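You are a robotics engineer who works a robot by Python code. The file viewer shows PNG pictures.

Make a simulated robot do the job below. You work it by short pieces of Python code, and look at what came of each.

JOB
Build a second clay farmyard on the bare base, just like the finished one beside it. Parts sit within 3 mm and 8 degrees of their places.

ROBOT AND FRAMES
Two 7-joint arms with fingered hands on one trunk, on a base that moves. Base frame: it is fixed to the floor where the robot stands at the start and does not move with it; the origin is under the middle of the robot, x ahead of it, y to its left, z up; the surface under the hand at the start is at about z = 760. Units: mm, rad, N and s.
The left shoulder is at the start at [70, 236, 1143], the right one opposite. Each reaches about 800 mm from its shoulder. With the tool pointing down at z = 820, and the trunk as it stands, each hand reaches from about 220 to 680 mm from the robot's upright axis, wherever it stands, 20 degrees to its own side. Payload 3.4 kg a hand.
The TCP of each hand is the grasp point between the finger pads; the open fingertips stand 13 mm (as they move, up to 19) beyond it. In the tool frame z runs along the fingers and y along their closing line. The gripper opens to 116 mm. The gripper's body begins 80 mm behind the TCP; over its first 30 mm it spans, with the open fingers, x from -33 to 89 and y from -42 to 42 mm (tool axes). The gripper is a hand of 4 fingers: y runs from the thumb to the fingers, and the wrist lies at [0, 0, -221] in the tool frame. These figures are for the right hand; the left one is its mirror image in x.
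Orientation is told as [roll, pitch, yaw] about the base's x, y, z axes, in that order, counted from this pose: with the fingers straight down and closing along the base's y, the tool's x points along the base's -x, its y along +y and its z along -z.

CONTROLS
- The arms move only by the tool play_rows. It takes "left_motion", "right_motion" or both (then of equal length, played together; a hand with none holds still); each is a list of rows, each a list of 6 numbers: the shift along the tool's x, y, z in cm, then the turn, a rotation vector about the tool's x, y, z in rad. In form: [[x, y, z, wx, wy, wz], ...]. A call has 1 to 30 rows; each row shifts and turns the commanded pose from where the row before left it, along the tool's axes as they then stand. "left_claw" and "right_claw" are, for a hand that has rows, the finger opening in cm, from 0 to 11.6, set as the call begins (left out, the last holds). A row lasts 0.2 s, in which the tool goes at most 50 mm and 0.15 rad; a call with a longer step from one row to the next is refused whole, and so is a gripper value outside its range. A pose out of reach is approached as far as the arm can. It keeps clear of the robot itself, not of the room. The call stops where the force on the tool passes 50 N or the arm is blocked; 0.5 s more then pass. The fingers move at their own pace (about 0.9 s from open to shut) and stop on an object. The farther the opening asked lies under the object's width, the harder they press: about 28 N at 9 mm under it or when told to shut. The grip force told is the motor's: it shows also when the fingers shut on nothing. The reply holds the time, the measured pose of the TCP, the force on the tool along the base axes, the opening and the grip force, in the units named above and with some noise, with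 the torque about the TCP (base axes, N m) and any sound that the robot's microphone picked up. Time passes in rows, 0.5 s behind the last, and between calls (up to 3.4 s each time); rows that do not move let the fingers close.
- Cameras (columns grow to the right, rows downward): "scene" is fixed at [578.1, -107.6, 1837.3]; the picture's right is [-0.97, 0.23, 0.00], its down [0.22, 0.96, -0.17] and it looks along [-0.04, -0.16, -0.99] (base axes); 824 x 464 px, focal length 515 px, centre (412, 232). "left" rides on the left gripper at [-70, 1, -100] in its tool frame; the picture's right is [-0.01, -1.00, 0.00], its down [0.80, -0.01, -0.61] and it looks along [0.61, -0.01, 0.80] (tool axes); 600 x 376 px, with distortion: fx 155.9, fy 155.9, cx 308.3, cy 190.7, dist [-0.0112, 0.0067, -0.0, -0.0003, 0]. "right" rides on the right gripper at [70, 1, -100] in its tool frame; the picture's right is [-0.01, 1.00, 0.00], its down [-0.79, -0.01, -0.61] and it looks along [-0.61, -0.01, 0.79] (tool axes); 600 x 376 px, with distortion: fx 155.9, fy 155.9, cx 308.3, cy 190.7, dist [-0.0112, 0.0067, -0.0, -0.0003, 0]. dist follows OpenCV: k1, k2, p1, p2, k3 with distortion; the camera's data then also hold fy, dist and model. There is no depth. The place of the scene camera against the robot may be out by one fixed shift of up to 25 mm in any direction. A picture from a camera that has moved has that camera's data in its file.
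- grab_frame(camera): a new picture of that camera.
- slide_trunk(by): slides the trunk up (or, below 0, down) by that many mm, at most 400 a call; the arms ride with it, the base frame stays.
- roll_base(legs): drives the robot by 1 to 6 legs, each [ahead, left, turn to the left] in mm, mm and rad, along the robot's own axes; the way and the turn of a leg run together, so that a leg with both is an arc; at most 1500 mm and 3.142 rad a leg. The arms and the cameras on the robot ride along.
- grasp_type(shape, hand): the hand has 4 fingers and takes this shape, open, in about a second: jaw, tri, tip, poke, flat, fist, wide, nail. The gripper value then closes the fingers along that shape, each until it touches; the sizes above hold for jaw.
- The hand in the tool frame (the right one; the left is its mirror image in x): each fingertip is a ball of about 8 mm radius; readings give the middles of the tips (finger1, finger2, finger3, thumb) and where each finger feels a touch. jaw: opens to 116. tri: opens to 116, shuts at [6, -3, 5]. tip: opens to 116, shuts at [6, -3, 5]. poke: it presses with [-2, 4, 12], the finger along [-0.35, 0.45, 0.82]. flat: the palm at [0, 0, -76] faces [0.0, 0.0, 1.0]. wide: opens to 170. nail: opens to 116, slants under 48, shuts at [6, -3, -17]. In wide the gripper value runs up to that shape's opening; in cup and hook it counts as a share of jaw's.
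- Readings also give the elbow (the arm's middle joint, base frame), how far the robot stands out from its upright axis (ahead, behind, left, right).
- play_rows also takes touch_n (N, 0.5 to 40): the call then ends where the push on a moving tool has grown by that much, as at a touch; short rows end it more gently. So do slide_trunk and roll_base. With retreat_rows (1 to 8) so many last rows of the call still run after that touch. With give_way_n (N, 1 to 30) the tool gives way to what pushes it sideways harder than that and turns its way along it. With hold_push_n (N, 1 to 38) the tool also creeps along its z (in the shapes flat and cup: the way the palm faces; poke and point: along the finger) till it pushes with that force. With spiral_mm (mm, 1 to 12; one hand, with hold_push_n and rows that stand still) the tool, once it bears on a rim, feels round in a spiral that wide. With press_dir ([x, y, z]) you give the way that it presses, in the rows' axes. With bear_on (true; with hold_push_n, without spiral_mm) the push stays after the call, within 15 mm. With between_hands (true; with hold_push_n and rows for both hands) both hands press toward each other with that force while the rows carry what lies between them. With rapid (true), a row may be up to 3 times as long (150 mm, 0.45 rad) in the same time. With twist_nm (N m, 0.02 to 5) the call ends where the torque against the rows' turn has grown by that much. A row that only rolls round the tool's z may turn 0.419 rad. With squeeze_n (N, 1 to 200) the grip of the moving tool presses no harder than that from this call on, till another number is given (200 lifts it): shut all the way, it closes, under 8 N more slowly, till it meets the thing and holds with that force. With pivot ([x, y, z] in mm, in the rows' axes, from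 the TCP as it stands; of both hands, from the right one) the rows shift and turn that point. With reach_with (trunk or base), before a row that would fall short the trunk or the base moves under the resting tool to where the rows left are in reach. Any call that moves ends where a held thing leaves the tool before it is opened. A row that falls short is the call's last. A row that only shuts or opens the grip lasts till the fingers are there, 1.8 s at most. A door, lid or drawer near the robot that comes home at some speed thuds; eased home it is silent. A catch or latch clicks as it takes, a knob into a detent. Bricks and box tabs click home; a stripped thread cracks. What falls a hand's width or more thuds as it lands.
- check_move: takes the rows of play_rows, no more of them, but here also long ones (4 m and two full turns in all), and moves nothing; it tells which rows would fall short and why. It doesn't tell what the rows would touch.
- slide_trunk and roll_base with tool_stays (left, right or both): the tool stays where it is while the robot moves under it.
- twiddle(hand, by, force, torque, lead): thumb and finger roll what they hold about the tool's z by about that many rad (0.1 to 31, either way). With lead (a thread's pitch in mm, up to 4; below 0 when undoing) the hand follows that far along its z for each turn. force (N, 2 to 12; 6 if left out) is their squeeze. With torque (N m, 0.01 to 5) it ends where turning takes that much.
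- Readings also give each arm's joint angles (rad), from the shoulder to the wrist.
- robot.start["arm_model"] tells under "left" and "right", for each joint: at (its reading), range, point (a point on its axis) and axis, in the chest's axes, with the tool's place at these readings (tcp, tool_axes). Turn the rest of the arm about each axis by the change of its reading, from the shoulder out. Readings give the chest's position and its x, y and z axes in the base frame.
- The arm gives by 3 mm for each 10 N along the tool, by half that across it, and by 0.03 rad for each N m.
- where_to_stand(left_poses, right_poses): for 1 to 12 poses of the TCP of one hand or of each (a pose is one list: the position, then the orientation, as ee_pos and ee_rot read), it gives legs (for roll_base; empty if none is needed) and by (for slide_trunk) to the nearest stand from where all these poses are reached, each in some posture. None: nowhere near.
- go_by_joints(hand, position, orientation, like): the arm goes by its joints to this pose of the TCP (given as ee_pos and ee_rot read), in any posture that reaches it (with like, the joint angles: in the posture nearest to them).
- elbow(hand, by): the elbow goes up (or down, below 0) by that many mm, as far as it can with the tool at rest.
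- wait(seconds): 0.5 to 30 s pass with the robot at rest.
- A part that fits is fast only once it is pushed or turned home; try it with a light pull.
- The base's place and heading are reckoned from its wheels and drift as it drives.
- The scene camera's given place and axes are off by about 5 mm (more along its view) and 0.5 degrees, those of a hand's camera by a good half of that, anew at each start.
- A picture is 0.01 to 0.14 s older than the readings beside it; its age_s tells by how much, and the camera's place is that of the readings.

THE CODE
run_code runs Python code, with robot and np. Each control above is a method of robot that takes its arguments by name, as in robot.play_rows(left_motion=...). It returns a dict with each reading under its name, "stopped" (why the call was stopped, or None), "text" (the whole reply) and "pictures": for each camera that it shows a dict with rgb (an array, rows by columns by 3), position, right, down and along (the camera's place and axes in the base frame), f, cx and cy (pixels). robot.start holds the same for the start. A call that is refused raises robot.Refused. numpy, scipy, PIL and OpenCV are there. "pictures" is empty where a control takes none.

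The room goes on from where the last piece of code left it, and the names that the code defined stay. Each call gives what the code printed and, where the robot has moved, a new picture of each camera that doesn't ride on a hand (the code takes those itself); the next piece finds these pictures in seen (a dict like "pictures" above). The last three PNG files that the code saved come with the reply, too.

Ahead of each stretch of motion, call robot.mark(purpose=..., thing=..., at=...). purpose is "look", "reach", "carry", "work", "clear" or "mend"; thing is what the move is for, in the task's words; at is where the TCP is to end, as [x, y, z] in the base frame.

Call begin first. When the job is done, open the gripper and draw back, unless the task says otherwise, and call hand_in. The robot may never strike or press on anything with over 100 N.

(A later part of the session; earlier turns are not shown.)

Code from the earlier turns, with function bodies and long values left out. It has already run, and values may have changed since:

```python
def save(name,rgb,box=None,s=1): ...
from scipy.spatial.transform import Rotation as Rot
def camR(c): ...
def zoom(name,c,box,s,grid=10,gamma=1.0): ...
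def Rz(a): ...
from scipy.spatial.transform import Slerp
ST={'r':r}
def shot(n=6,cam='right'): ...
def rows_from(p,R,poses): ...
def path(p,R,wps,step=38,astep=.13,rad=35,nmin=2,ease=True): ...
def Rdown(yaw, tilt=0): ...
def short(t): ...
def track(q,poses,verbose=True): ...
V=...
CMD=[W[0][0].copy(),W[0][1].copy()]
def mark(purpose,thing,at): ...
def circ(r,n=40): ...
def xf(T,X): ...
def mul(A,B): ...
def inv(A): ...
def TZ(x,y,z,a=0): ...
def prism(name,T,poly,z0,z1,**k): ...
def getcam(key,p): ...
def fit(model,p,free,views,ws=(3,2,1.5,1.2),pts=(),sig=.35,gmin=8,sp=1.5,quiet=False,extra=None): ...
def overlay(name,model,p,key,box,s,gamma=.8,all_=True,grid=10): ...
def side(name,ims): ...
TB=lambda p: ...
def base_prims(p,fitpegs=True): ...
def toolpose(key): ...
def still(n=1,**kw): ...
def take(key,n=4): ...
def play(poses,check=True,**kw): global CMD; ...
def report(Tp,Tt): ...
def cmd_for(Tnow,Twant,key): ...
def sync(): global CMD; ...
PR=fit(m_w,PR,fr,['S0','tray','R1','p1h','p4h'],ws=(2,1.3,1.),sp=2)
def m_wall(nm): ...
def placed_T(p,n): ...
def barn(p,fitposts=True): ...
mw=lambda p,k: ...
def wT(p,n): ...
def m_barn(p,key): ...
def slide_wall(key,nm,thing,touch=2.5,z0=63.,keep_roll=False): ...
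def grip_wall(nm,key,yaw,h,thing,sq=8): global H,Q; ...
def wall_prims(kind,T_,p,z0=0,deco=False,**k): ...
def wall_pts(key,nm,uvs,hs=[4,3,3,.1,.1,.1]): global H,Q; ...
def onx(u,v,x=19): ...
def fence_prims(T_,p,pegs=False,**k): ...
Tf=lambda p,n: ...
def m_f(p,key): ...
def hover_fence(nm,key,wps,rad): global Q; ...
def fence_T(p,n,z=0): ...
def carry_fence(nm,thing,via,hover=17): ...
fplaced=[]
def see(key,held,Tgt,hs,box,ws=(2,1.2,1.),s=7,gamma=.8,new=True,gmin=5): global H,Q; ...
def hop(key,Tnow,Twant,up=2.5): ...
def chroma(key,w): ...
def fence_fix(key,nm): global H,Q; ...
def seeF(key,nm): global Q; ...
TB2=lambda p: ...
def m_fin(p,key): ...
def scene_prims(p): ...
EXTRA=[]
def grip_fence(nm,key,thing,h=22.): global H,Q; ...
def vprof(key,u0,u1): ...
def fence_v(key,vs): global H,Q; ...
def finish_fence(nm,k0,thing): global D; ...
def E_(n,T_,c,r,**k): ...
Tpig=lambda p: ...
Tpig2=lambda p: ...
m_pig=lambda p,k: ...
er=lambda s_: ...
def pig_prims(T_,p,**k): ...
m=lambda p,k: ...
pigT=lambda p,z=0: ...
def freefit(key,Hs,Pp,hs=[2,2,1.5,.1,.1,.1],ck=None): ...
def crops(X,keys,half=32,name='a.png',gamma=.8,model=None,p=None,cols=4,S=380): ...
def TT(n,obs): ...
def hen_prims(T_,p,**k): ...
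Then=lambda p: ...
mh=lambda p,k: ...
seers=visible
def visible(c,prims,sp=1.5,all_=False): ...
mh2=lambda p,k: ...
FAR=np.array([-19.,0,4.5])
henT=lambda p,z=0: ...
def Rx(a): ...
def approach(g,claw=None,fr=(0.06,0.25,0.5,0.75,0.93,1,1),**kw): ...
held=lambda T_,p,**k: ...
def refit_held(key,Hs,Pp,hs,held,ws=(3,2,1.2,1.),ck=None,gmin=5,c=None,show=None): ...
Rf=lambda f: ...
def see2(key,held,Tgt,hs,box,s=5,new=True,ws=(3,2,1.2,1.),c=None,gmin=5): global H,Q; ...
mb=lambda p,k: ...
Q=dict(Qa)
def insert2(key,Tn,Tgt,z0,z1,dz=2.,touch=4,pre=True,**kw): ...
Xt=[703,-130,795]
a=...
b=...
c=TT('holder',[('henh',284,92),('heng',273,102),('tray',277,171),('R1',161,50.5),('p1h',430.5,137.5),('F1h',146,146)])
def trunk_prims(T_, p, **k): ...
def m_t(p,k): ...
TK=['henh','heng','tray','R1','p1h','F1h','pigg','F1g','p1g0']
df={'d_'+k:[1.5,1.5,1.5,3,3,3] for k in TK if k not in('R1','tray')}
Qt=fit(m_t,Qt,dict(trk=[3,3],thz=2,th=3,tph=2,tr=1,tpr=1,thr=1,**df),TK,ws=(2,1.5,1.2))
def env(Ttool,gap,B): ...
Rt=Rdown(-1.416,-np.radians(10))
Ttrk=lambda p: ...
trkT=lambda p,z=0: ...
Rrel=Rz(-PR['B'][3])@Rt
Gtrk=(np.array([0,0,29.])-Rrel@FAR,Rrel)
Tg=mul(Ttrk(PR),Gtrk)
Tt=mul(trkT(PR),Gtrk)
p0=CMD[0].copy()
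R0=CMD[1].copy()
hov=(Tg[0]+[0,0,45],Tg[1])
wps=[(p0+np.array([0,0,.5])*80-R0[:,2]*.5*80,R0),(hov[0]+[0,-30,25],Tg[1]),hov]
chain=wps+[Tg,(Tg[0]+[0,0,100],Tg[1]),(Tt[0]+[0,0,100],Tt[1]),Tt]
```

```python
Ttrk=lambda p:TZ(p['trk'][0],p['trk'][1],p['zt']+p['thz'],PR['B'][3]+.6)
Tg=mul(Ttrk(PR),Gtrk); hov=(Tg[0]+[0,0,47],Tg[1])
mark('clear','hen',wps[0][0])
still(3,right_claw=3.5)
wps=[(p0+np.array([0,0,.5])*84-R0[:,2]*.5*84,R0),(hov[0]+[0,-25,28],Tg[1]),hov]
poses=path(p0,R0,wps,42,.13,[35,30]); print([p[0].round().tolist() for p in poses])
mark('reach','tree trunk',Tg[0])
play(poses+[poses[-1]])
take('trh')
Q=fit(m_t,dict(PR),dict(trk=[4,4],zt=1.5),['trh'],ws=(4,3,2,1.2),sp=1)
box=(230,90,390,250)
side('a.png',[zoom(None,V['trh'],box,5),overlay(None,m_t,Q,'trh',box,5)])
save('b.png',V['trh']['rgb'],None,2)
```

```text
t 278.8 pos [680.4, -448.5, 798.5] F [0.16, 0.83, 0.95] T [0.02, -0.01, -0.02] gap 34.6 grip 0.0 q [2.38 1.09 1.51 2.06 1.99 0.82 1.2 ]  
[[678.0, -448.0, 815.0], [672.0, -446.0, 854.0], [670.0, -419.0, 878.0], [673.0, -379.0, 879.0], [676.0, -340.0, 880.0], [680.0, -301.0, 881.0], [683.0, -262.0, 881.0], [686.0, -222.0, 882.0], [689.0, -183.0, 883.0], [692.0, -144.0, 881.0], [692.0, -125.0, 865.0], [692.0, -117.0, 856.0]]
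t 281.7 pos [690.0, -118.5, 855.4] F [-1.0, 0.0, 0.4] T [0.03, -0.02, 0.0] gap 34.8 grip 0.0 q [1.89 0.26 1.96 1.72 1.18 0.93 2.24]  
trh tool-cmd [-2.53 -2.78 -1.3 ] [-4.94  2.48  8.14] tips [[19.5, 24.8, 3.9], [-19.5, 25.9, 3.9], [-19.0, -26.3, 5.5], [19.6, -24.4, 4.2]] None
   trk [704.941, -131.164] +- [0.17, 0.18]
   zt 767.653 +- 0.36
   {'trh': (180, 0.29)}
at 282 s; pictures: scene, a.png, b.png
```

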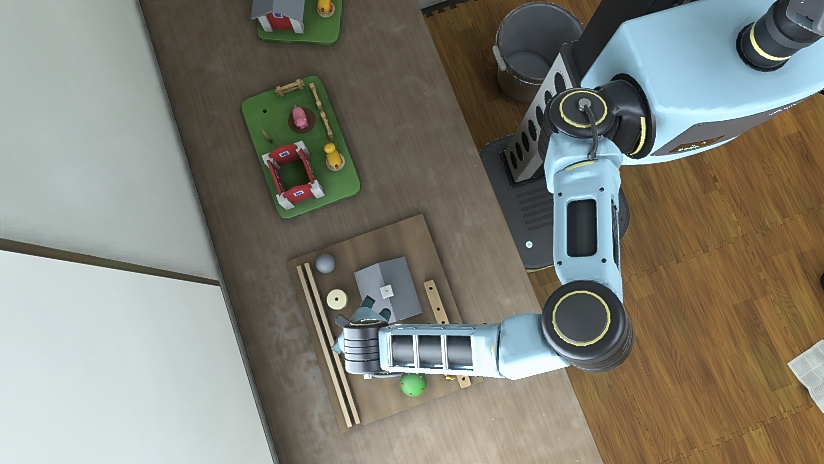

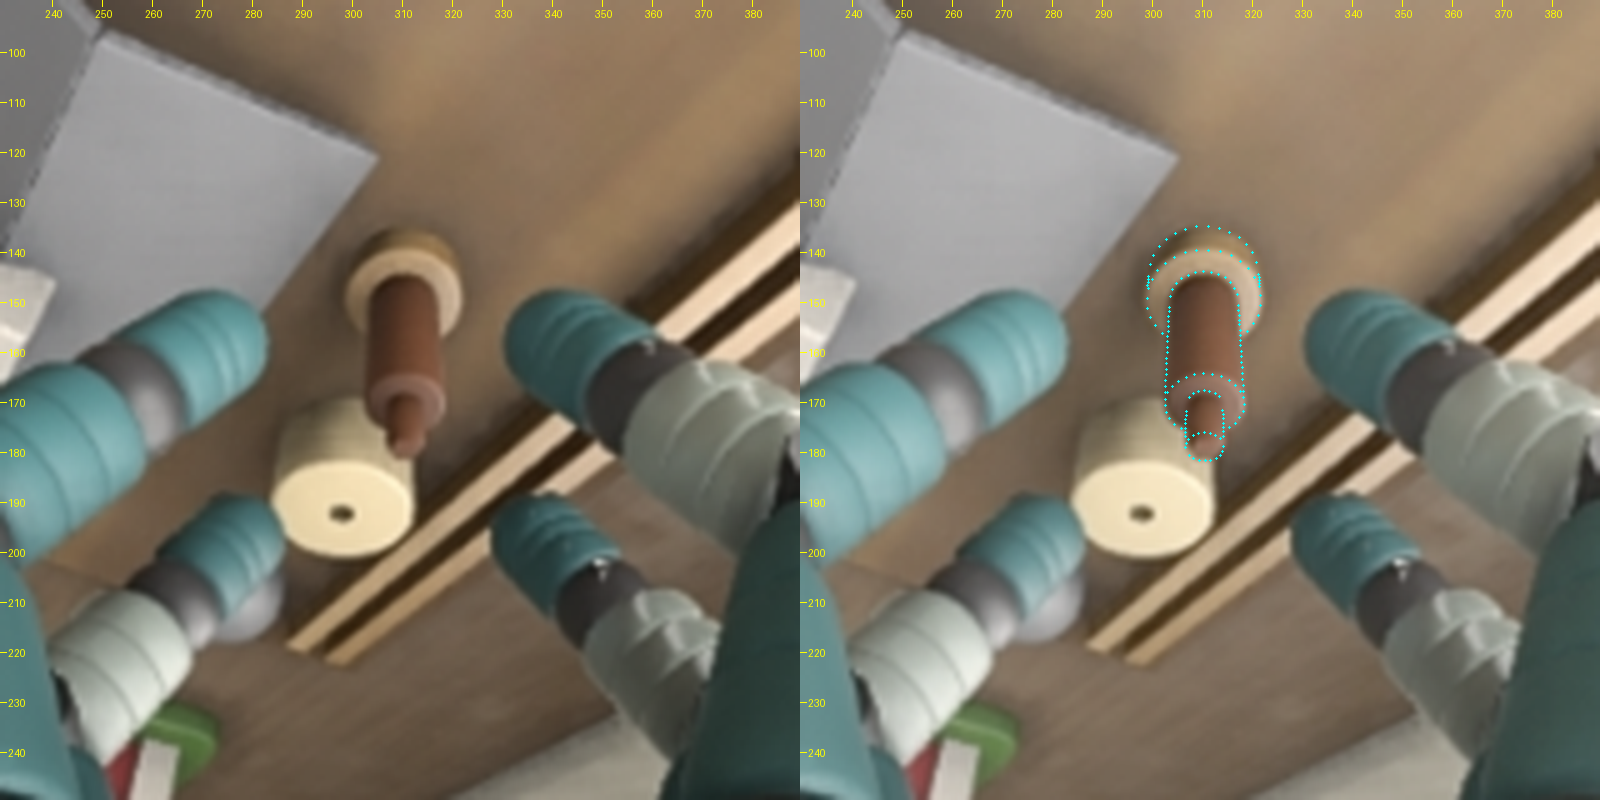

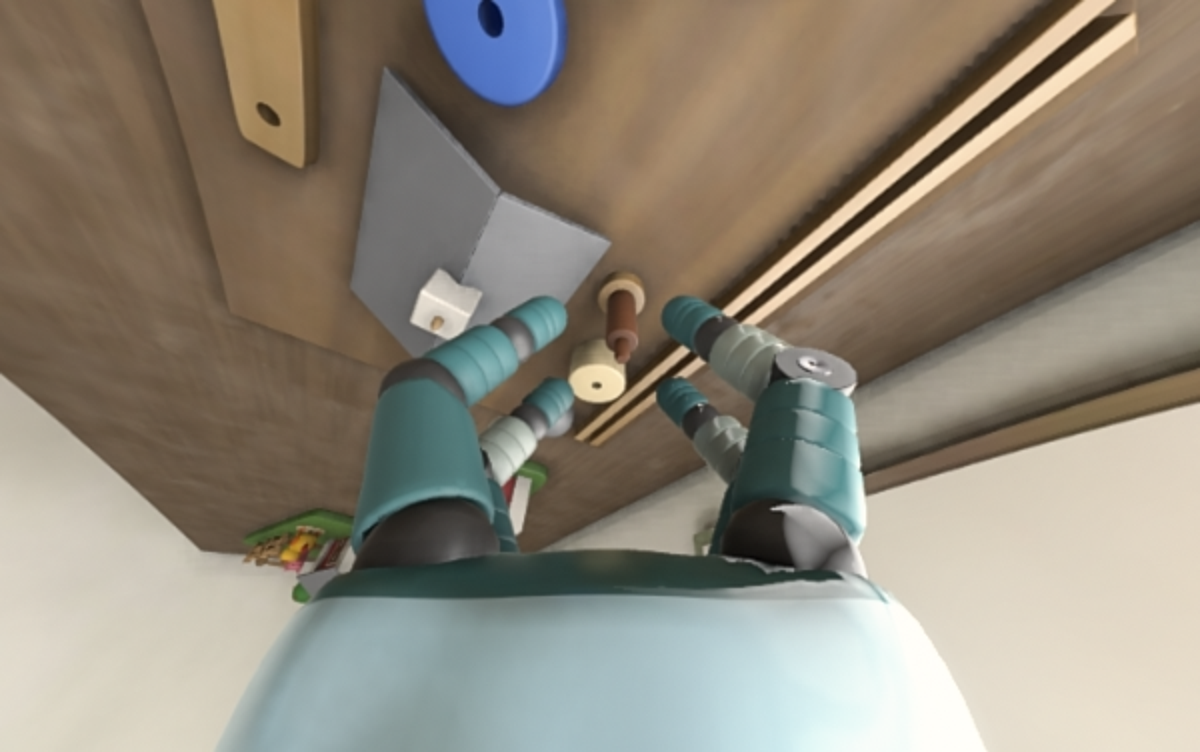

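```python
Qp=dict(Q)
g=cmd_for(toolpose('trh'),mul(Ttrk(Qp),Gtrk),'trh'); print(g[0],CMD[0])
mark('reach','tree trunk',g[0])
def approach(g,claw=None,ax=None,fr=(0.06,0.25,0.5,0.75,0.93,1,1),**kw):
    ax=g[1][:,2] if ax is None else np.array(ax,float); d=g[0]-CMD[0]; al=d@ax; la=d-al*ax; p0=CMD[0].copy(); sl=Slerp([0,1],Rot.from_matrix([CMD[1],g[1]]))
    poses=[(p0+la*min(1,f*3)+ax*al*f,sl(min(1,f*3)).as_matrix()) for f in fr]
    if claw is not None: kw['right_claw']=claw
    return play(poses,**kw)
approach(g,2.8,ax=[0,0,-1])
take('trg')
Q=fit(m_t,dict(Qp,d_trg=np.zeros(6)),dict(trk=[4,4],zt=1.),['trg'],ws=(4,3,2,1.2),sp=1)
box=(250,130,370,250)
side('a.png',[zoom(None,V['trg'],box,6),overlay(None,m_t,Q,'trg',box,6)])
D=report(toolpose('trg'),mul(Ttrk(Q),Gtrk))
```

```text
[ 694.13 -114.21  810.01] [ 692.28 -116.67  855.74]
t 283.4 pos [693.0, -114.4, 809.5] F [-0.1, 0.5, 0.5] T [-0.01, -0.01, 0.01] gap 27.2 grip 0.0 q [1.81 0.33 2.07 1.66 1.23 0.85 2.25]  
trg tool-cmd [-3.12 -1.21 -1.56] [-2.53  3.61  5.91] tips [[19.2, 22.0, 5.7], [-19.6, 21.8, 4.1], [-18.7, -22.2, 3.4], [18.7, -21.4, 5.1]] None
   trk [703.994, -130.412] +- [0.13, 0.15]
   zt 768.253 +- 0.18
   {'trg': (232, 0.32)}
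part in target frame: pos [0.46 0.82 0.77] rot deg [-0.02  0.14  0.13]
at 283 s; pictures: scene, a.png
```

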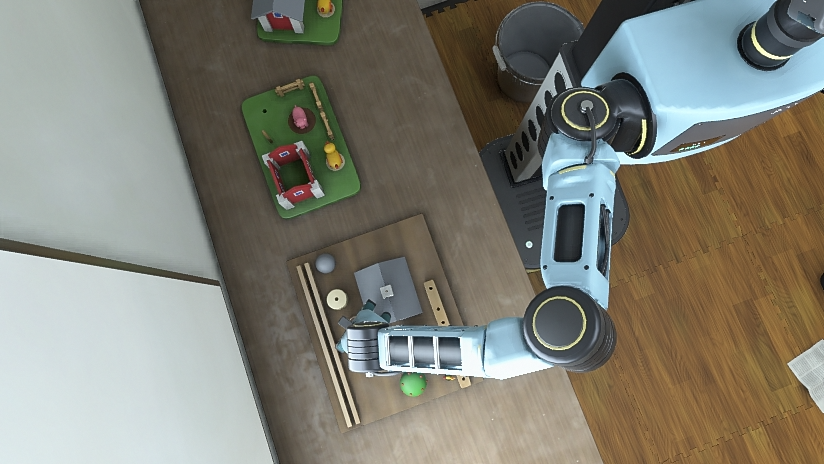

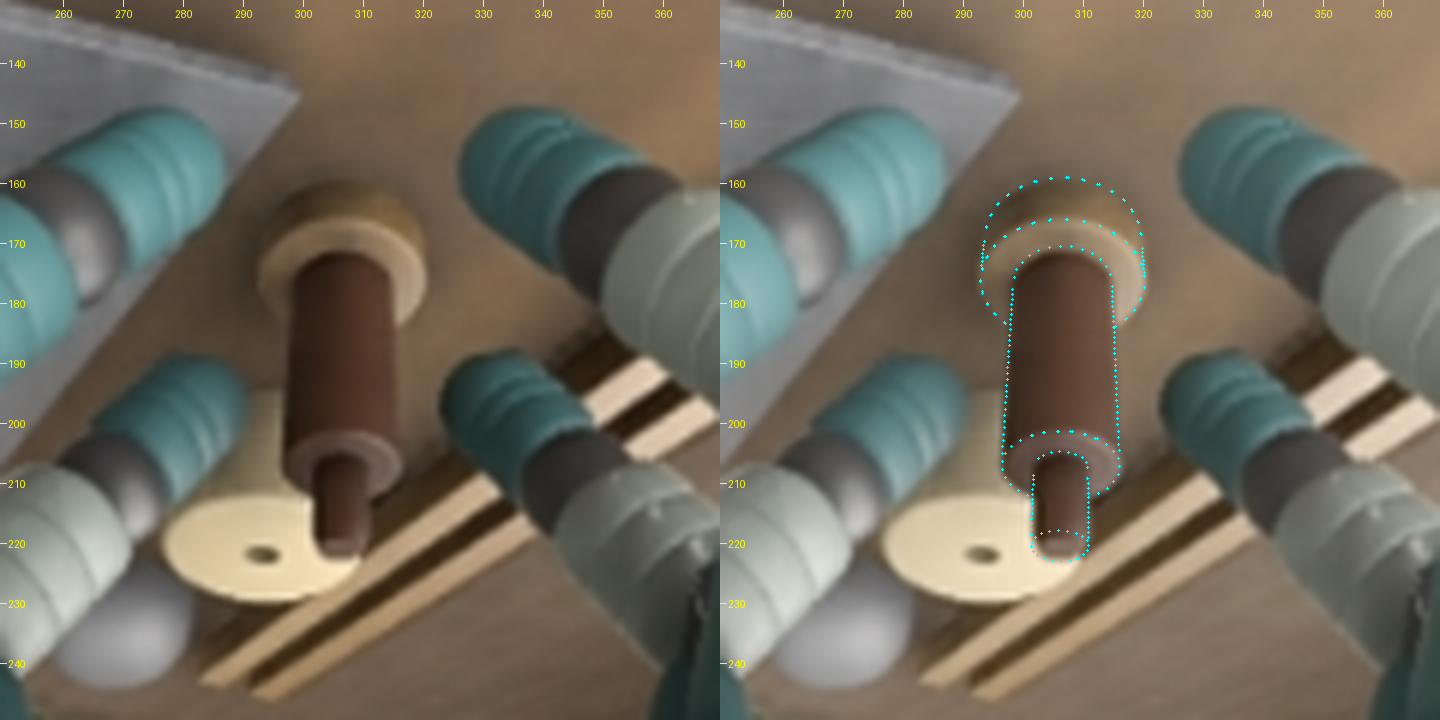

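```python
still(5,right_claw=0.9,squeeze_n=8)
take('trc')
Qg=dict(Q)
held=lambda T_,p,**k:trunk_prims(T_,p,**k)[:2]
H=mul(inv(toolpose('trc')),Ttrk(Q))
H=refit_held('trc',H,Q,[.5,1,.5,.05,.05,.001],held,c=FAR,show=(box,6))
print('axis at pinch',xf(H,[0,0,29])); D=report(mul(toolpose('trc'),H),Ttrk(Q))
```

```text
t 285.4 pos [693.1, -114.5, 809.7] F [-0.04, 0.0, -0.22] T [-0.01, 0.02, 0.05] gap 11.3 grip 0.1 q [1.81 0.33 2.07 1.66 1.23 0.85 2.25]  
trc tool-cmd [-3.08 -1.25 -1.37] [-1.93  3.28  6.05] tips [[18.2, 11.6, 3.7], [-18.8, 15.3, 5.2], [-18.7, -15.4, 5.2], [19.0, -11.5, 3.9]] [None, [-19.1, 8.2, 4.8], [-18.7, -7.2, 4.6], None]
   hh [-0.07, 0.925, -0.409, 0.018, -0.019, 0.0] +- [0.22, 0.03, 0.26, 0.0, 0.0, 0.0]
   {'trc': (165, 0.21)}
axis at pinch [-19.45   0.16   3.41]
part in target frame: pos [ 0.41 -0.53  0.44] rot deg [-1.08  1.04 -0.18]
at 285 s; pictures: scene, a.png
```

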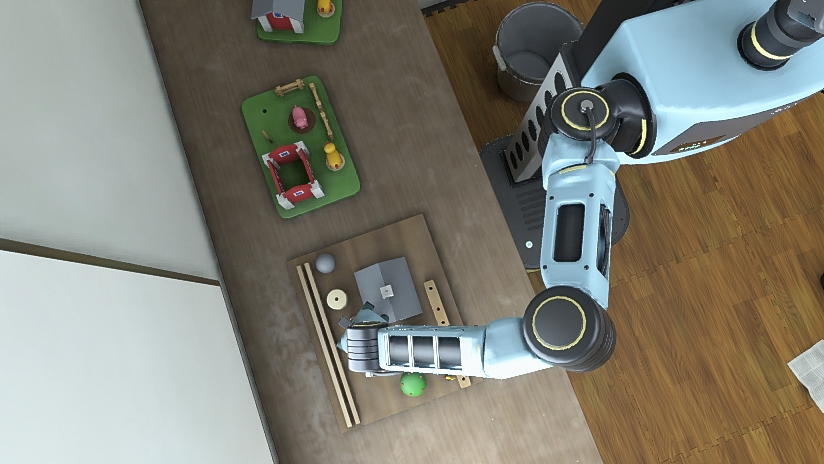

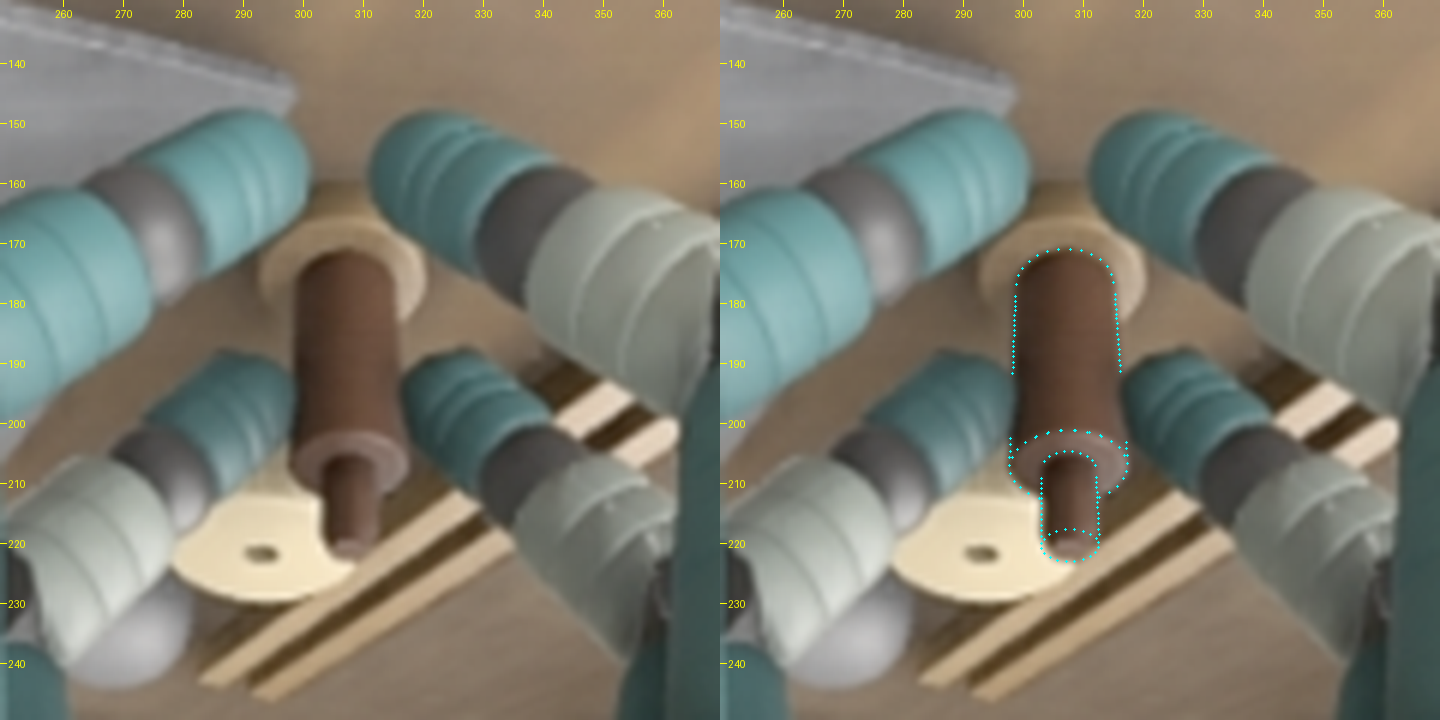

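```python
Tt=mul(trkT(PR,20),inv(H)); gT=(Tt[0]+[1.,0.5,2.],Tt[1])
mark('carry','tree trunk',mul(trkT(PR,0),inv(H))[0])
p0=CMD[0].copy(); R0=CMD[1].copy()
r=play([(p0,R0)]*3+[(p0+[0,0,z],R0) for z in(3,8,15,24)],right_claw=0.4,squeeze_n=8)
take('trl')
held=lambda T_,p,**k:trunk_prims(T_,p,**k)
Hl=refit_held('trl',H,Q,[.3,1,.3,.05,.05,.001],lambda T_,p,**k:trunk_prims(T_,p,**k)[:2],c=FAR)
box=(270,140,345,235)
side('a.png',[zoom(None,V['trl'],box,8,gamma=.7),overlay(None,lambda p,k:trunk_prims(mul(toolpose(k),Hl),p),Q,'trl',box,8,gamma=.7)])
print(xf(Hl,[0,0,29])); D=report(mul(toolpose('trl'),Hl),Ttrk(Q))
```

```text
t 292.1 pos [692.6, -114.9, 833.0] F [0.9, -0.1, 0.1] T [0.05, 0.0, 0.02] gap 8.6 grip 8.2 q [1.85 0.3  2.01 1.69 1.21 0.89 2.24]  
trl tool-cmd [-3.09 -1.97 -1.16] [-1.84  2.97  5.57] tips [[19.1, 5.0, 2.3], [-19.1, 13.8, 5.0], [-18.2, -14.0, 5.1], [19.2, -7.1, 3.0]] [None, [-19.0, 8.2, 5.1], [-18.9, -9.0, 4.4], None]
   hh [-0.118, -0.386, -0.064, -0.009, -0.001, 0.0] +- [0.17, 0.04, 0.2, 0.0, 0.01, 0.0]
   {'trl': (142, 0.21)}
[-19.56  -0.23   3.35]
part in target frame: pos [-0.24 -1.19 24.74] rot deg [-1.14  0.54 -0.13]
at 292 s; pictures: scene, a.png
```

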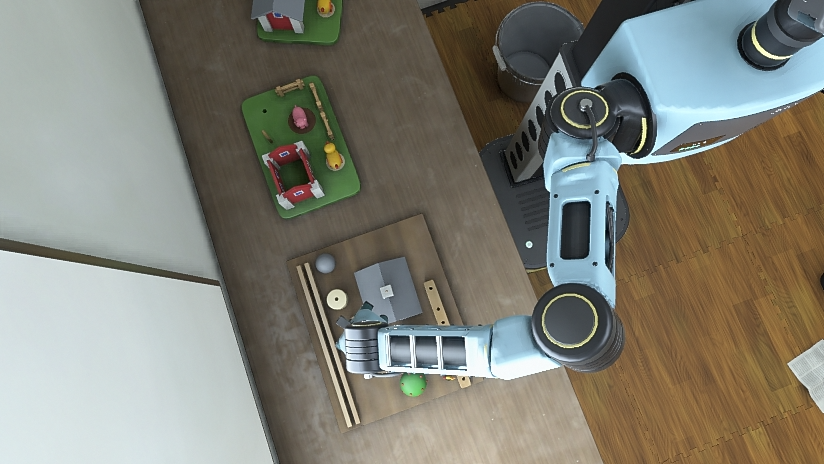

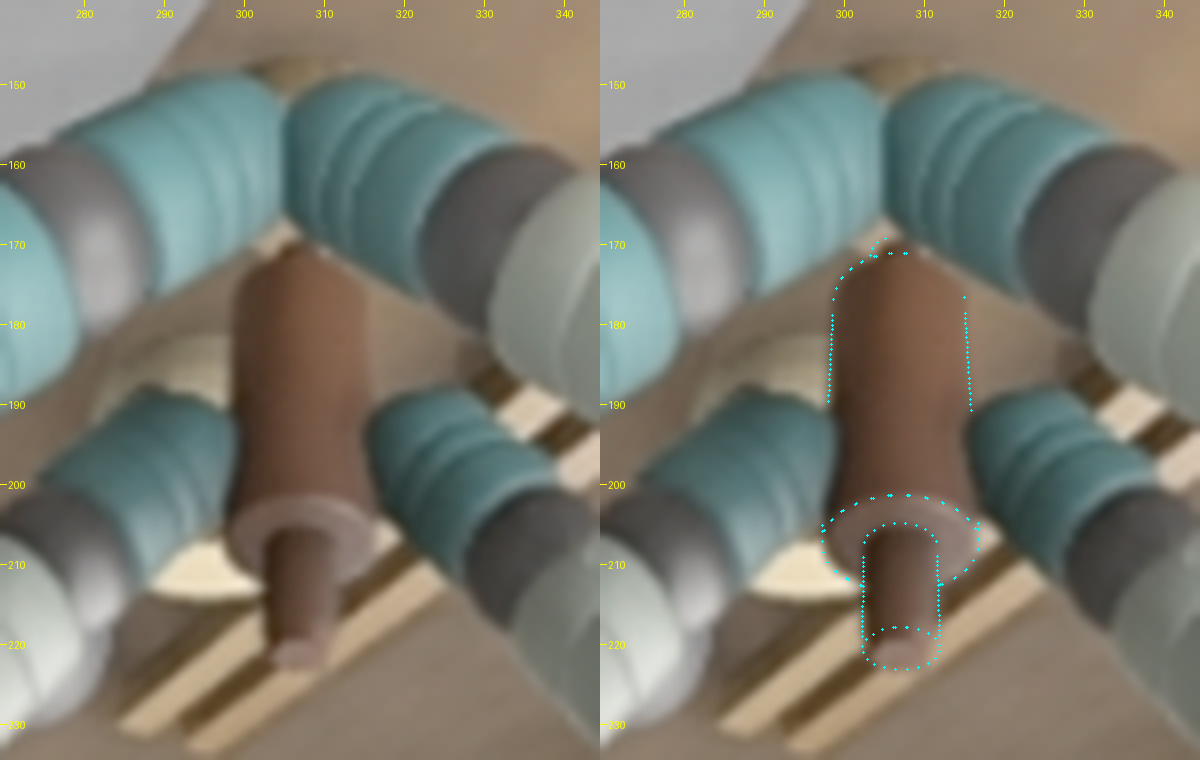

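```python
H=Hl; PR['tbh']=np.array(8.)
Tt=mul(trkT(PR,16),inv(H)); gT=(Tt[0]+[1.,0.5,2.],Tt[1])
p0=CMD[0].copy(); R0=CMD[1].copy(); sl=Slerp([0,1],Rot.from_matrix([R0,gT[1]]))
wps=[(p0+(gT[0]-p0)*[.3,.3,0]+[0,0,922-p0[2]],sl(.35).as_matrix()),(np.r_[gT[0][:2],920],gT[1]),gT]
poses=path(p0,R0,wps,42,.13,[60,40]); print([p[0].round().tolist() for p in poses])
play(poses+[poses[-1]])
held=lambda T_,p,**k:trunk_prims(T_,p,**k)[:2]+trunk_prims(T_,p,fit=False)[2:]
D=see2('tra',held,trkT,[.2,1,.2,.05,.05,.001],(250,120,370,240),s=6,c=FAR)
print('peg tip',xf(D,[0,0,-8]))
overlay('b.png',lambda p,k:scene_prims(p),Q,'tra',(100,0,520,280),3,gamma=.7)
```

```text
[[698.0, -132.0, 845.0], [707.0, -166.0, 866.0], [715.0, -201.0, 887.0], [723.0, -237.0, 906.0], [733.0, -275.0, 918.0], [742.0, -315.0, 922.0], [752.0, -355.0, 921.0], [761.0, -396.0, 921.0], [771.0, -436.0, 921.0], [781.0, -476.0, 921.0], [790.0, -517.0, 920.0], [800.0, -557.0, 920.0], [808.0, -590.0, 901.0], [809.0, -594.0, 860.0], [809.0, -594.0, 833.0], [809.0, -594.0, 821.0]]
t 295.9 pos [809.0, -594.9, 822.4] F [-0.4, -0.6, -0.3] T [0.01, -0.01, -0.01] gap 8.9 grip 7.1 q [2.29 1.72 1.07 0.82 1.42 1.2  2.14]  
tra tool-cmd [-1.48 -2.27  1.33] [-4.05 -0.19  8.32] tips [[19.1, 5.0, 2.3], [-19.1, 13.8, 5.0], [-18.2, -14.0, 5.1], [19.2, -7.1, 3.0]] [None, [-18.6, 8.4, 4.9], [-20.3, -8.0, 4.9], None]
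   B [765.415, -447.787, 774.632, 0.168] +- [0.14, 0.06, 0.15, 0.0]
   {'tra': (223, 0.39)}
   hh [-0.092, 0.157, -0.283, 0.002, -0.02, 0.0] +- [0.13, 0.04, 0.15, 0.0, 0.01, 0.0]
   {'tra': (135, 0.18)}
part in target frame: pos [ 0.13 -3.7  18.39] rot deg [-1.36  0.16 -0.32]
peg tip [ 0.11 -3.89 10.39]
at 296 s; pictures: scene, a.png, b.png
```

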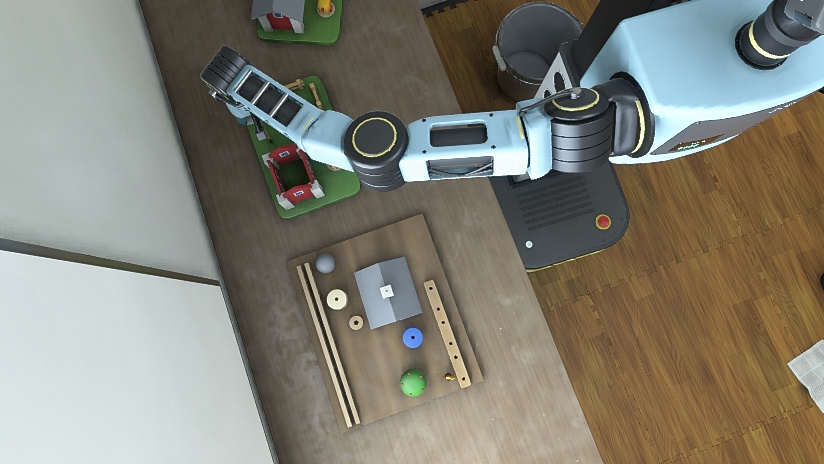

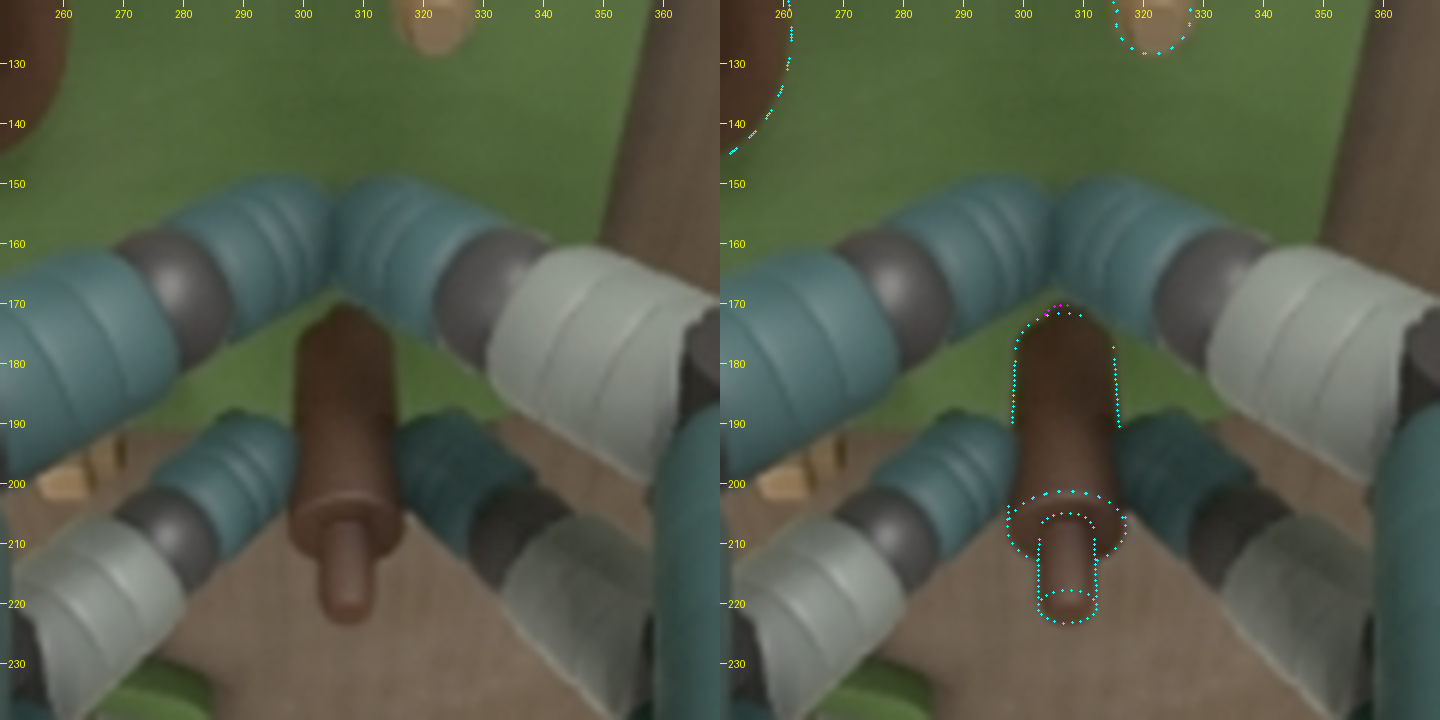

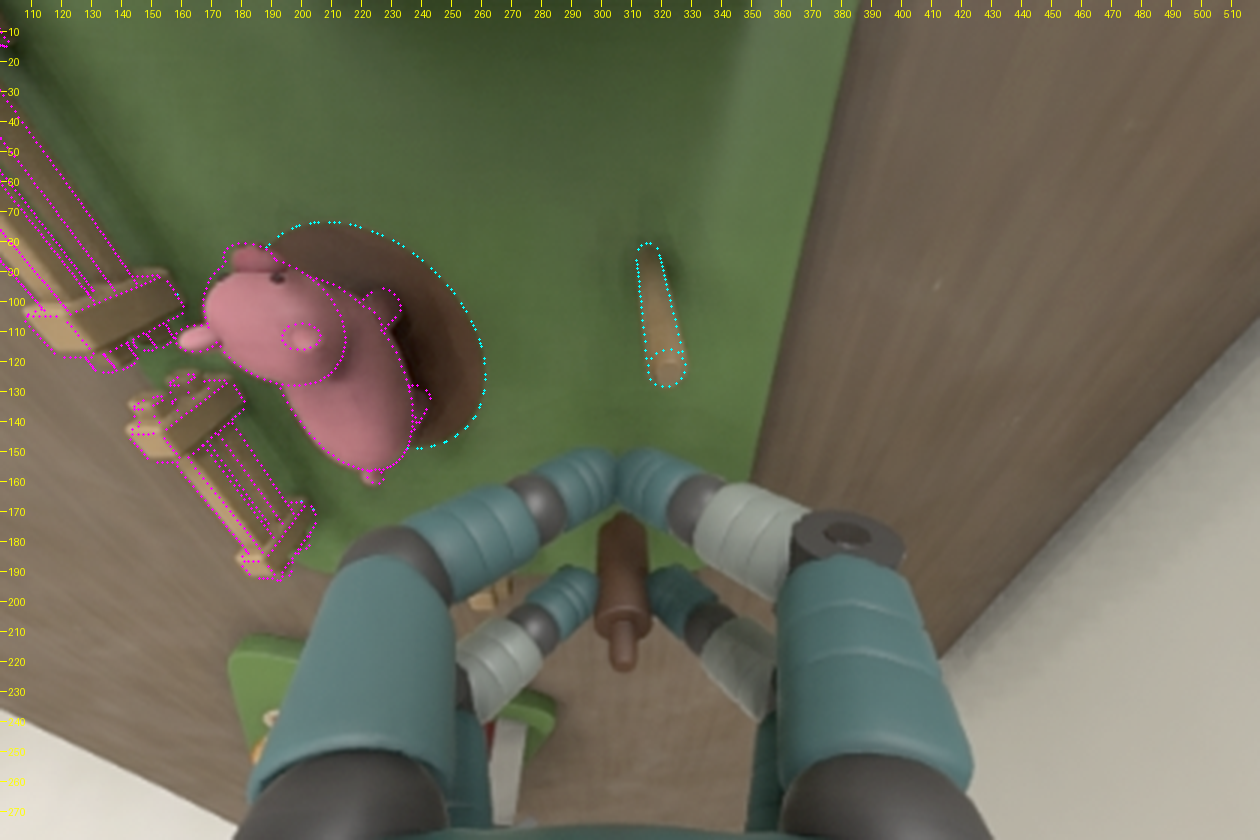

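```python
def hole_in_tool(q,key):
    # the hole as the (adjusted) camera sees it, put in the nominal camera's frame
    c1=getcam(key,q); c0=getcam(key,dict(q,**{'d_'+key:np.zeros(6)}))
    X=trkT(q)[0]; Y=camR(c1)@(X-c1['position']); X0=np.array(c0['position'])+camR(c0).T@Y
    return X0
Tn=mul(toolpose('tra'),H); tip=xf(Tn,[0,0,-8]); Rb=Rz(.155)
def scene_fit(p,k): return base_prims(p)+sum([fence_prims(fence_T(p,n,1.5),p,fit=True) for n in fplaced],[])+pig_prims(pigT(p),p)+held(Tn,p,fit=False)
for nm,model,free in(('base4',lambda p,k:scene_prims(p)+held(Tn,p,fit=False),dict(B=[3,3,2,.02])),
    ('base6',lambda p,k:scene_prims(p)+held(Tn,p,fit=False),dict(B=[3,3,2,.02],d_tra=[.01,.01,.01,6,6,6])),
    ('all4',scene_fit,dict(B=[3,3,2,.02])),('all6',scene_fit,dict(B=[3,3,2,.02],d_tra=[.01,.01,.01,6,6,6]))):
    q=fit(model,dict(Q),free,['tra'],ws=(2,1.2,1.),sp=1,quiet=True)
    print(nm,q['B'].round(3).tolist(),q['d_tra'][3:],'tip-hole',Rb.T@(tip-hole_in_tool(q,'tra')),{k:(len(e),round(float(np.median(np.abs(e))*1.48),2)) for k,e in fit.res.items()})
```

```text
base4 [765.368, -447.755, 774.706, 0.169] [0. 0. 0.] tip-hole [ 0.11 -3.94 10.32] {'tra': (224, 0.4)}
base6 [765.192, -448.861, 774.949, 0.178] [-11.82   3.24   4.73] tip-hole [-0.37 -4.65 11.28] {'tra': (220, 0.44)}
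all4 [767.024, -448.586, 773.669, 0.155] [0. 0. 0.] tip-hole [ 1.03 -2.62 11.36] {'tra': (1578, 0.45)}
all6 [766.559, -448.357, 773.787, 0.157] [ 1.56 -0.23 -2.  ] tip-hole [ 0.91 -2.75 11.08] {'tra': (1585, 0.44)}
at 296 s; pictures: none, as the robot has not moved
```

```python
Q=fit(scene_fit,dict(Q),dict(B=[3,3,2,.02]),['tra'],ws=(2,1.2,1.),sp=1,quiet=True)
def tgt_like(Tn,Tg):  # a round part: keep its turn about its own axis
    a=np.arctan2(Tn[1][1,0],Tn[1][0,0]); return (Tg[0],Rz(a))
g=cmd_for(Tn,tgt_like(Tn,trkT(Q,10.)),'tra'); print(g[0]-CMD[0])
approach(g,ax=[0,0,-1],fr=(.35,.8,1,1))
def see3(key,held,Tgt,hs,box,s=5,new=True,ws=(3,2,1.2,1.),c=None,gmin=5,more=None):
    global Q,H
    if new: take(key)
    Q=dict(PR); Q['hh']=np.zeros(6)
    def sf(p,k,f=False): return base_prims(p)+barn(p,True)+sum([fence_prims(fence_T(p,n,1.5),p,fit=True) for n in fplaced],[])+pig_prims(pigT(p),p)+hen_prims(henT(p),p)+sum([f_(p) for f_ in EXTRA[2:]],[])+held(mul(toolpose(key),H),p,fit=f)
    Q=fit(sf,Q,dict(B=[3,3,2,.01]),[key],ws=(4,2,1.2,1.),sp=1)
    if hs is not None: H=refit_held(key,H,Q,hs,held,ws=ws,c=c,gmin=gmin)
    side('a.png',[zoom(None,V[key],box,s,gamma=.7),overlay(None,lambda p,k:sf(p,k,True),Q,key,box,s,gamma=.7)])
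    see3.sf=sf
    return report(mul(toolpose(key),H),Tgt(Q))
D=see3('trb',held,trkT,[.2,1,.2,.05,.05,.001],(280,150,335,230),s=10,c=FAR)
print('peg tip',xf(D,[0,0,-8]))
```

```text
[-1.38  1.57 -8.82]
t 296.9 pos [807.2, -592.2, 812.3] F [0.7, -0.2, -1.1] T [-0.01, 0.0, 0.02] gap 8.9 grip 8.2 q [2.29 1.75 1.08 0.79 1.44 1.21 2.14]  
trb tool-cmd [-0.18 -1.93 -0.06] [-2.55  1.13  6.56] tips [[19.1, 5.0, 2.3], [-19.1, 13.8, 5.0], [-18.2, -14.0, 5.1], [19.2, -7.1, 3.0]] [None, [-19.6, 8.2, 5.6], [-20.9, -7.6, 5.3], None]
   B [769.421, -449.467, 772.741, 0.145] +- [0.0466, 0.0283, 0.0261, 0.0003]
   {'trb': (1606, 0.46)}
   hh [0.025, -0.0, -0.13, 0.001, -0.008, -0.0] +- [0.14, 0.04, 0.15, 0.0, 0.01, 0.0]
   {'trb': (133, 0.15)}
part in target frame: pos [0.59 1.42 9.68] rot deg [-0.39  0.12  0.88]
peg tip [0.57 1.36 1.68]
at 297 s; pictures: scene, a.png
```

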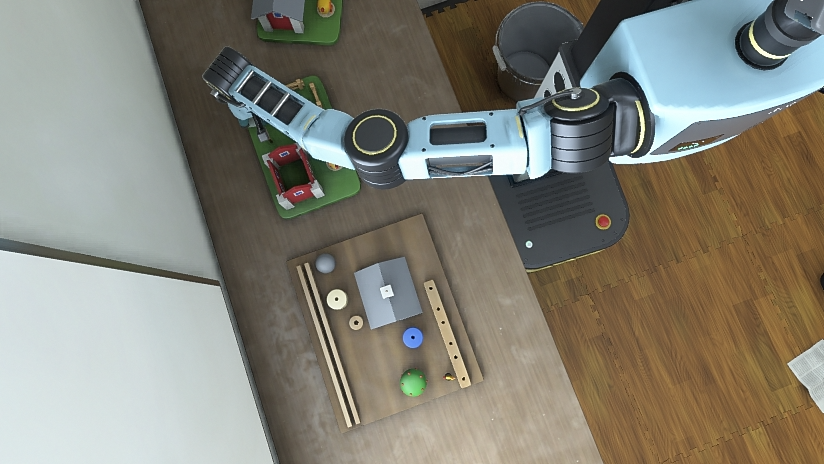

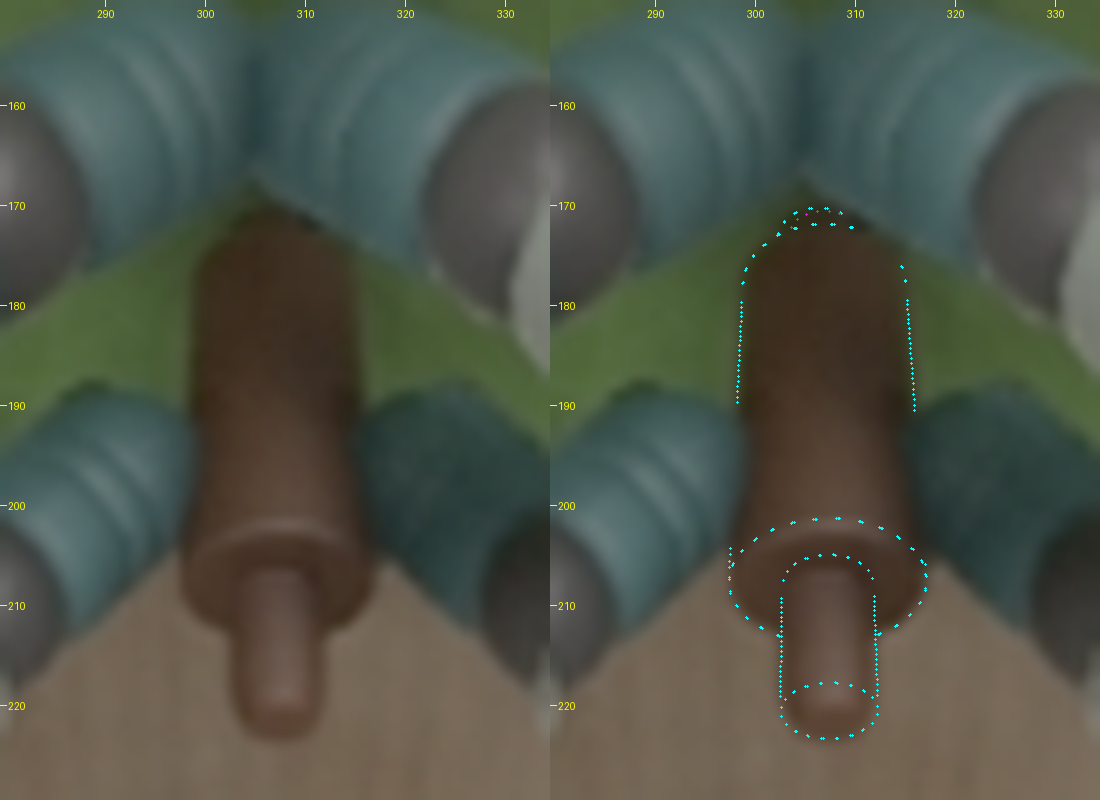

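```python
Tn=mul(toolpose('trb'),H); tip=xf(Tn,[0,0,-8]); Q0=dict(PR,B=np.array([767.5,-448.6,773.4,.155]))
for nm,model,free in(('base4',lambda p,k:scene_prims(p)+held(Tn,p,fit=False),dict(B=[3,3,2,.003])),
    ('base4free',lambda p,k:scene_prims(p)+held(Tn,p,fit=False),dict(B=[3,3,2,.02])),
    ('all4',scene_fit,dict(B=[3,3,2,.02])),('all6',scene_fit,dict(B=[3,3,2,.02],d_trb=[.01,.01,.01,6,6,6]))):
    q=fit(model,dict(Q0),free,['trb'],ws=(3,2,1.2,1.),sp=1,quiet=True)
    print(nm,q['B'].round(3).tolist(),q['d_trb'][3:],'tip-hole',Rb.T@(tip-hole_in_tool(q,'trb')),{k:(len(e),round(float(np.median(np.abs(e))*1.48),2)) for k,e in fit.res.items()})
def enh(key,box,s,lo=None,hi=None,n=8):
    im=V[key]['img'][box[1]:box[3],box[0]:box[2]].astype(float); lo=np.percentile(im,.5) if lo is None else lo; hi=np.percentile(im,85) if hi is None else hi
    c=dict(rgb=np.clip((V[key]['img']-lo)/(hi-lo)*255,0,255).astype(np.uint8)); return zoom(None,c,box,s,grid=5)
V['trb8']=shot(16)
side('a.png',[enh('trb8',(292,160,322,185),24),enh('tra',(292,160,322,185),24)])
overlay('b.png',scene_fit,Q,'trb',(100,0,400,240),4,gamma=.7)
```

```text
base4 [767.052, -448.651, 773.653, 0.167] [0. 0. 0.] tip-hole [-0.84 -0.16  0.77] {'trb': (234, 0.47)}
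base4free [766.608, -448.486, 773.948, 0.171] [0. 0. 0.] tip-hole [-1.11 -0.47  0.47] {'trb': (235, 0.49)}
all4 [769.415, -449.468, 772.71, 0.145] [0. 0. 0.] tip-hole [0.63 1.36 1.71] {'trb': (1617, 0.48)}
all6 [769.76, -450.634, 773.376, 0.141] [-6.7  -1.09 -3.42] tip-hole [0.85 1.75 1.75] {'trb': (1619, 0.44)}
at 297 s; pictures: a.png, b.png
```

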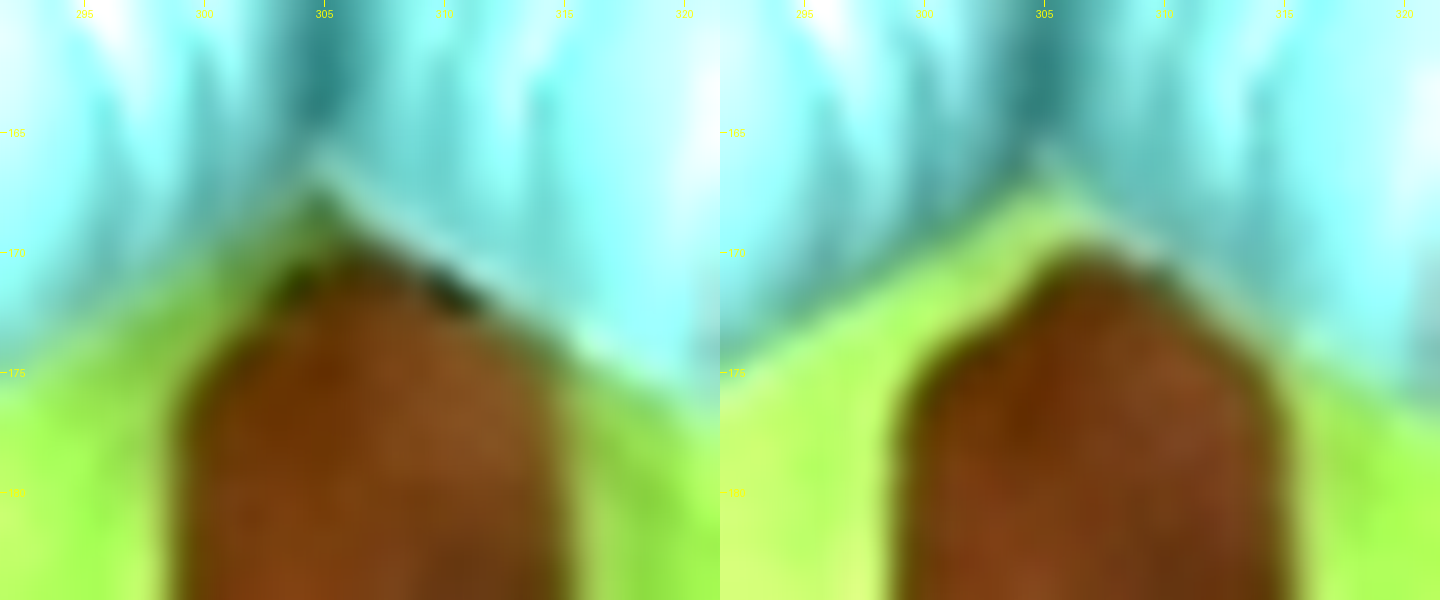

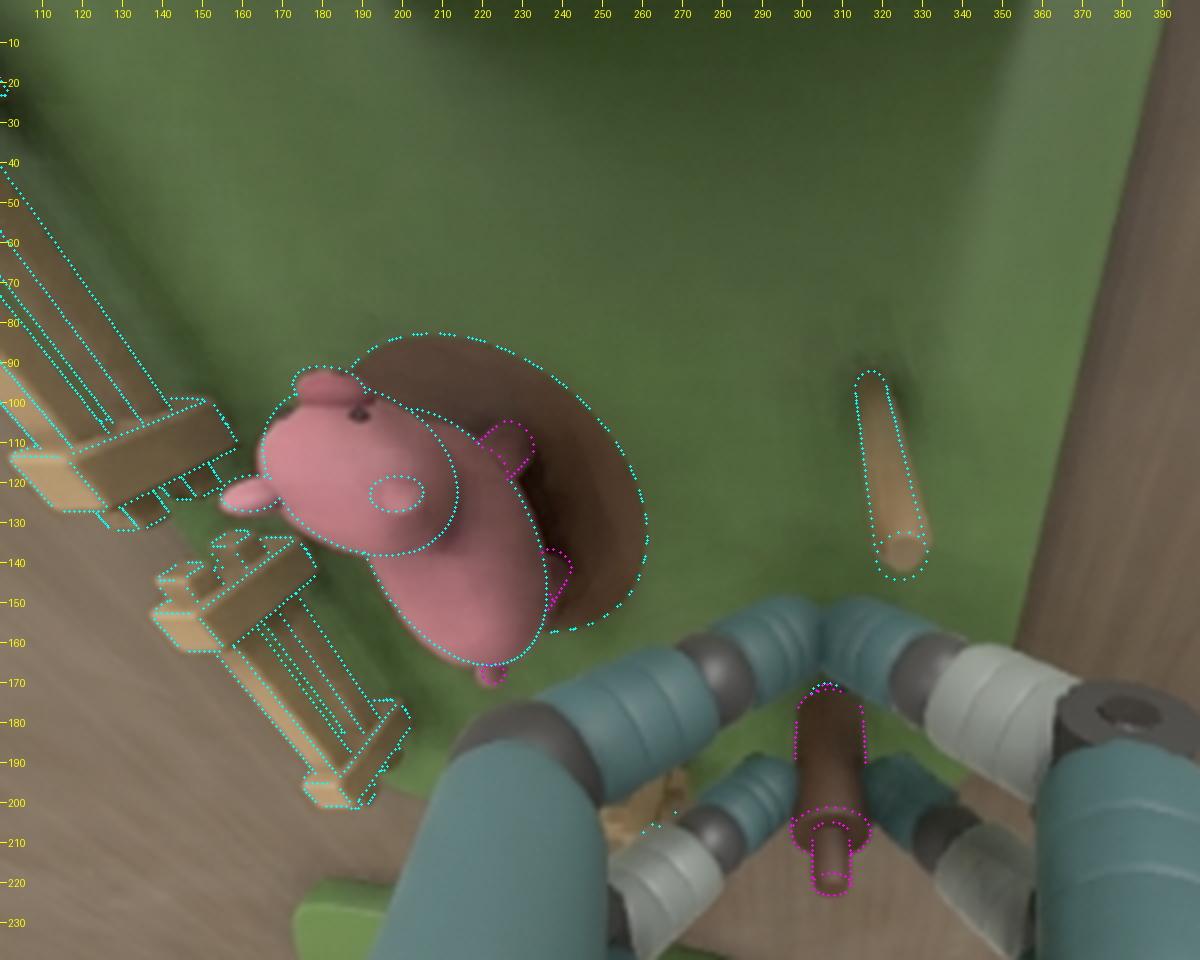

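```python
p1=CMD[0]+Rb@np.array([0,-1.0,0]); R1_=CMD[1].copy()
r=play([(p1,R1_)]+[(p1-[0,0,d],R1_) for d in(1,2,3,4.5,6,8,10,11.5)],touch_n=4)
if r['stopped']: sync()
D=see3('trb2',held,trkT,[.2,1,.2,.05,.05,.001],(280,150,335,230),s=10,c=FAR)
print('peg tip',xf(D,[0,0,-8]))
```

```text
t 299.6 pos [809.1, -593.5, 803.4] F [-1.4, 1.1, 2.6] T [-0.06, 0.0, -0.05] gap 9.1 grip 7.5 q [2.29 1.78 1.09 0.75 1.43 1.2  2.16] STOPPED stopped in row 9 (right hand): the force on the tool changed by as much as was asked; the commanded pose now lies on the row's line, as far along as the tool got {'heard': 'snap', 'stopped in row 9 (right hand)': "the force on the tool changed by as much as was asked; the commanded pose now lies on the row's line, as far along as the tool got"}
   sync [ 0.47 -0.23  2.05]
trb2 tool-cmd [-0.54 -0.9   0.19] [-2.77  2.03  8.32] tips [[19.1, 5.0, 2.3], [-18.9, 13.2, 4.9], [-19.6, -14.5, 3.4], [19.2, -7.1, 3.0]] [None, [-18.5, 8.1, 5.3], [-20.5, -8.2, 5.0], None]
   B [768.396, -448.835, 773.067, 0.152] +- [0.0414, 0.0238, 0.0203, 0.0003]
   {'trb2': (1931, 0.57)}
   hh [-0.072, -0.142, -0.227, 0.006, -0.012, -0.0] +- [0.14, 0.05, 0.15, 0.0, 0.01, 0.0]
   {'trb2': (144, 0.18)}
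part in target frame: pos [ 0.22 -0.09  0.4 ] rot deg [-1.09  0.53  0.52]
peg tip [ 0.14 -0.25 -7.59]
at 300 s; pictures: scene, a.png
```

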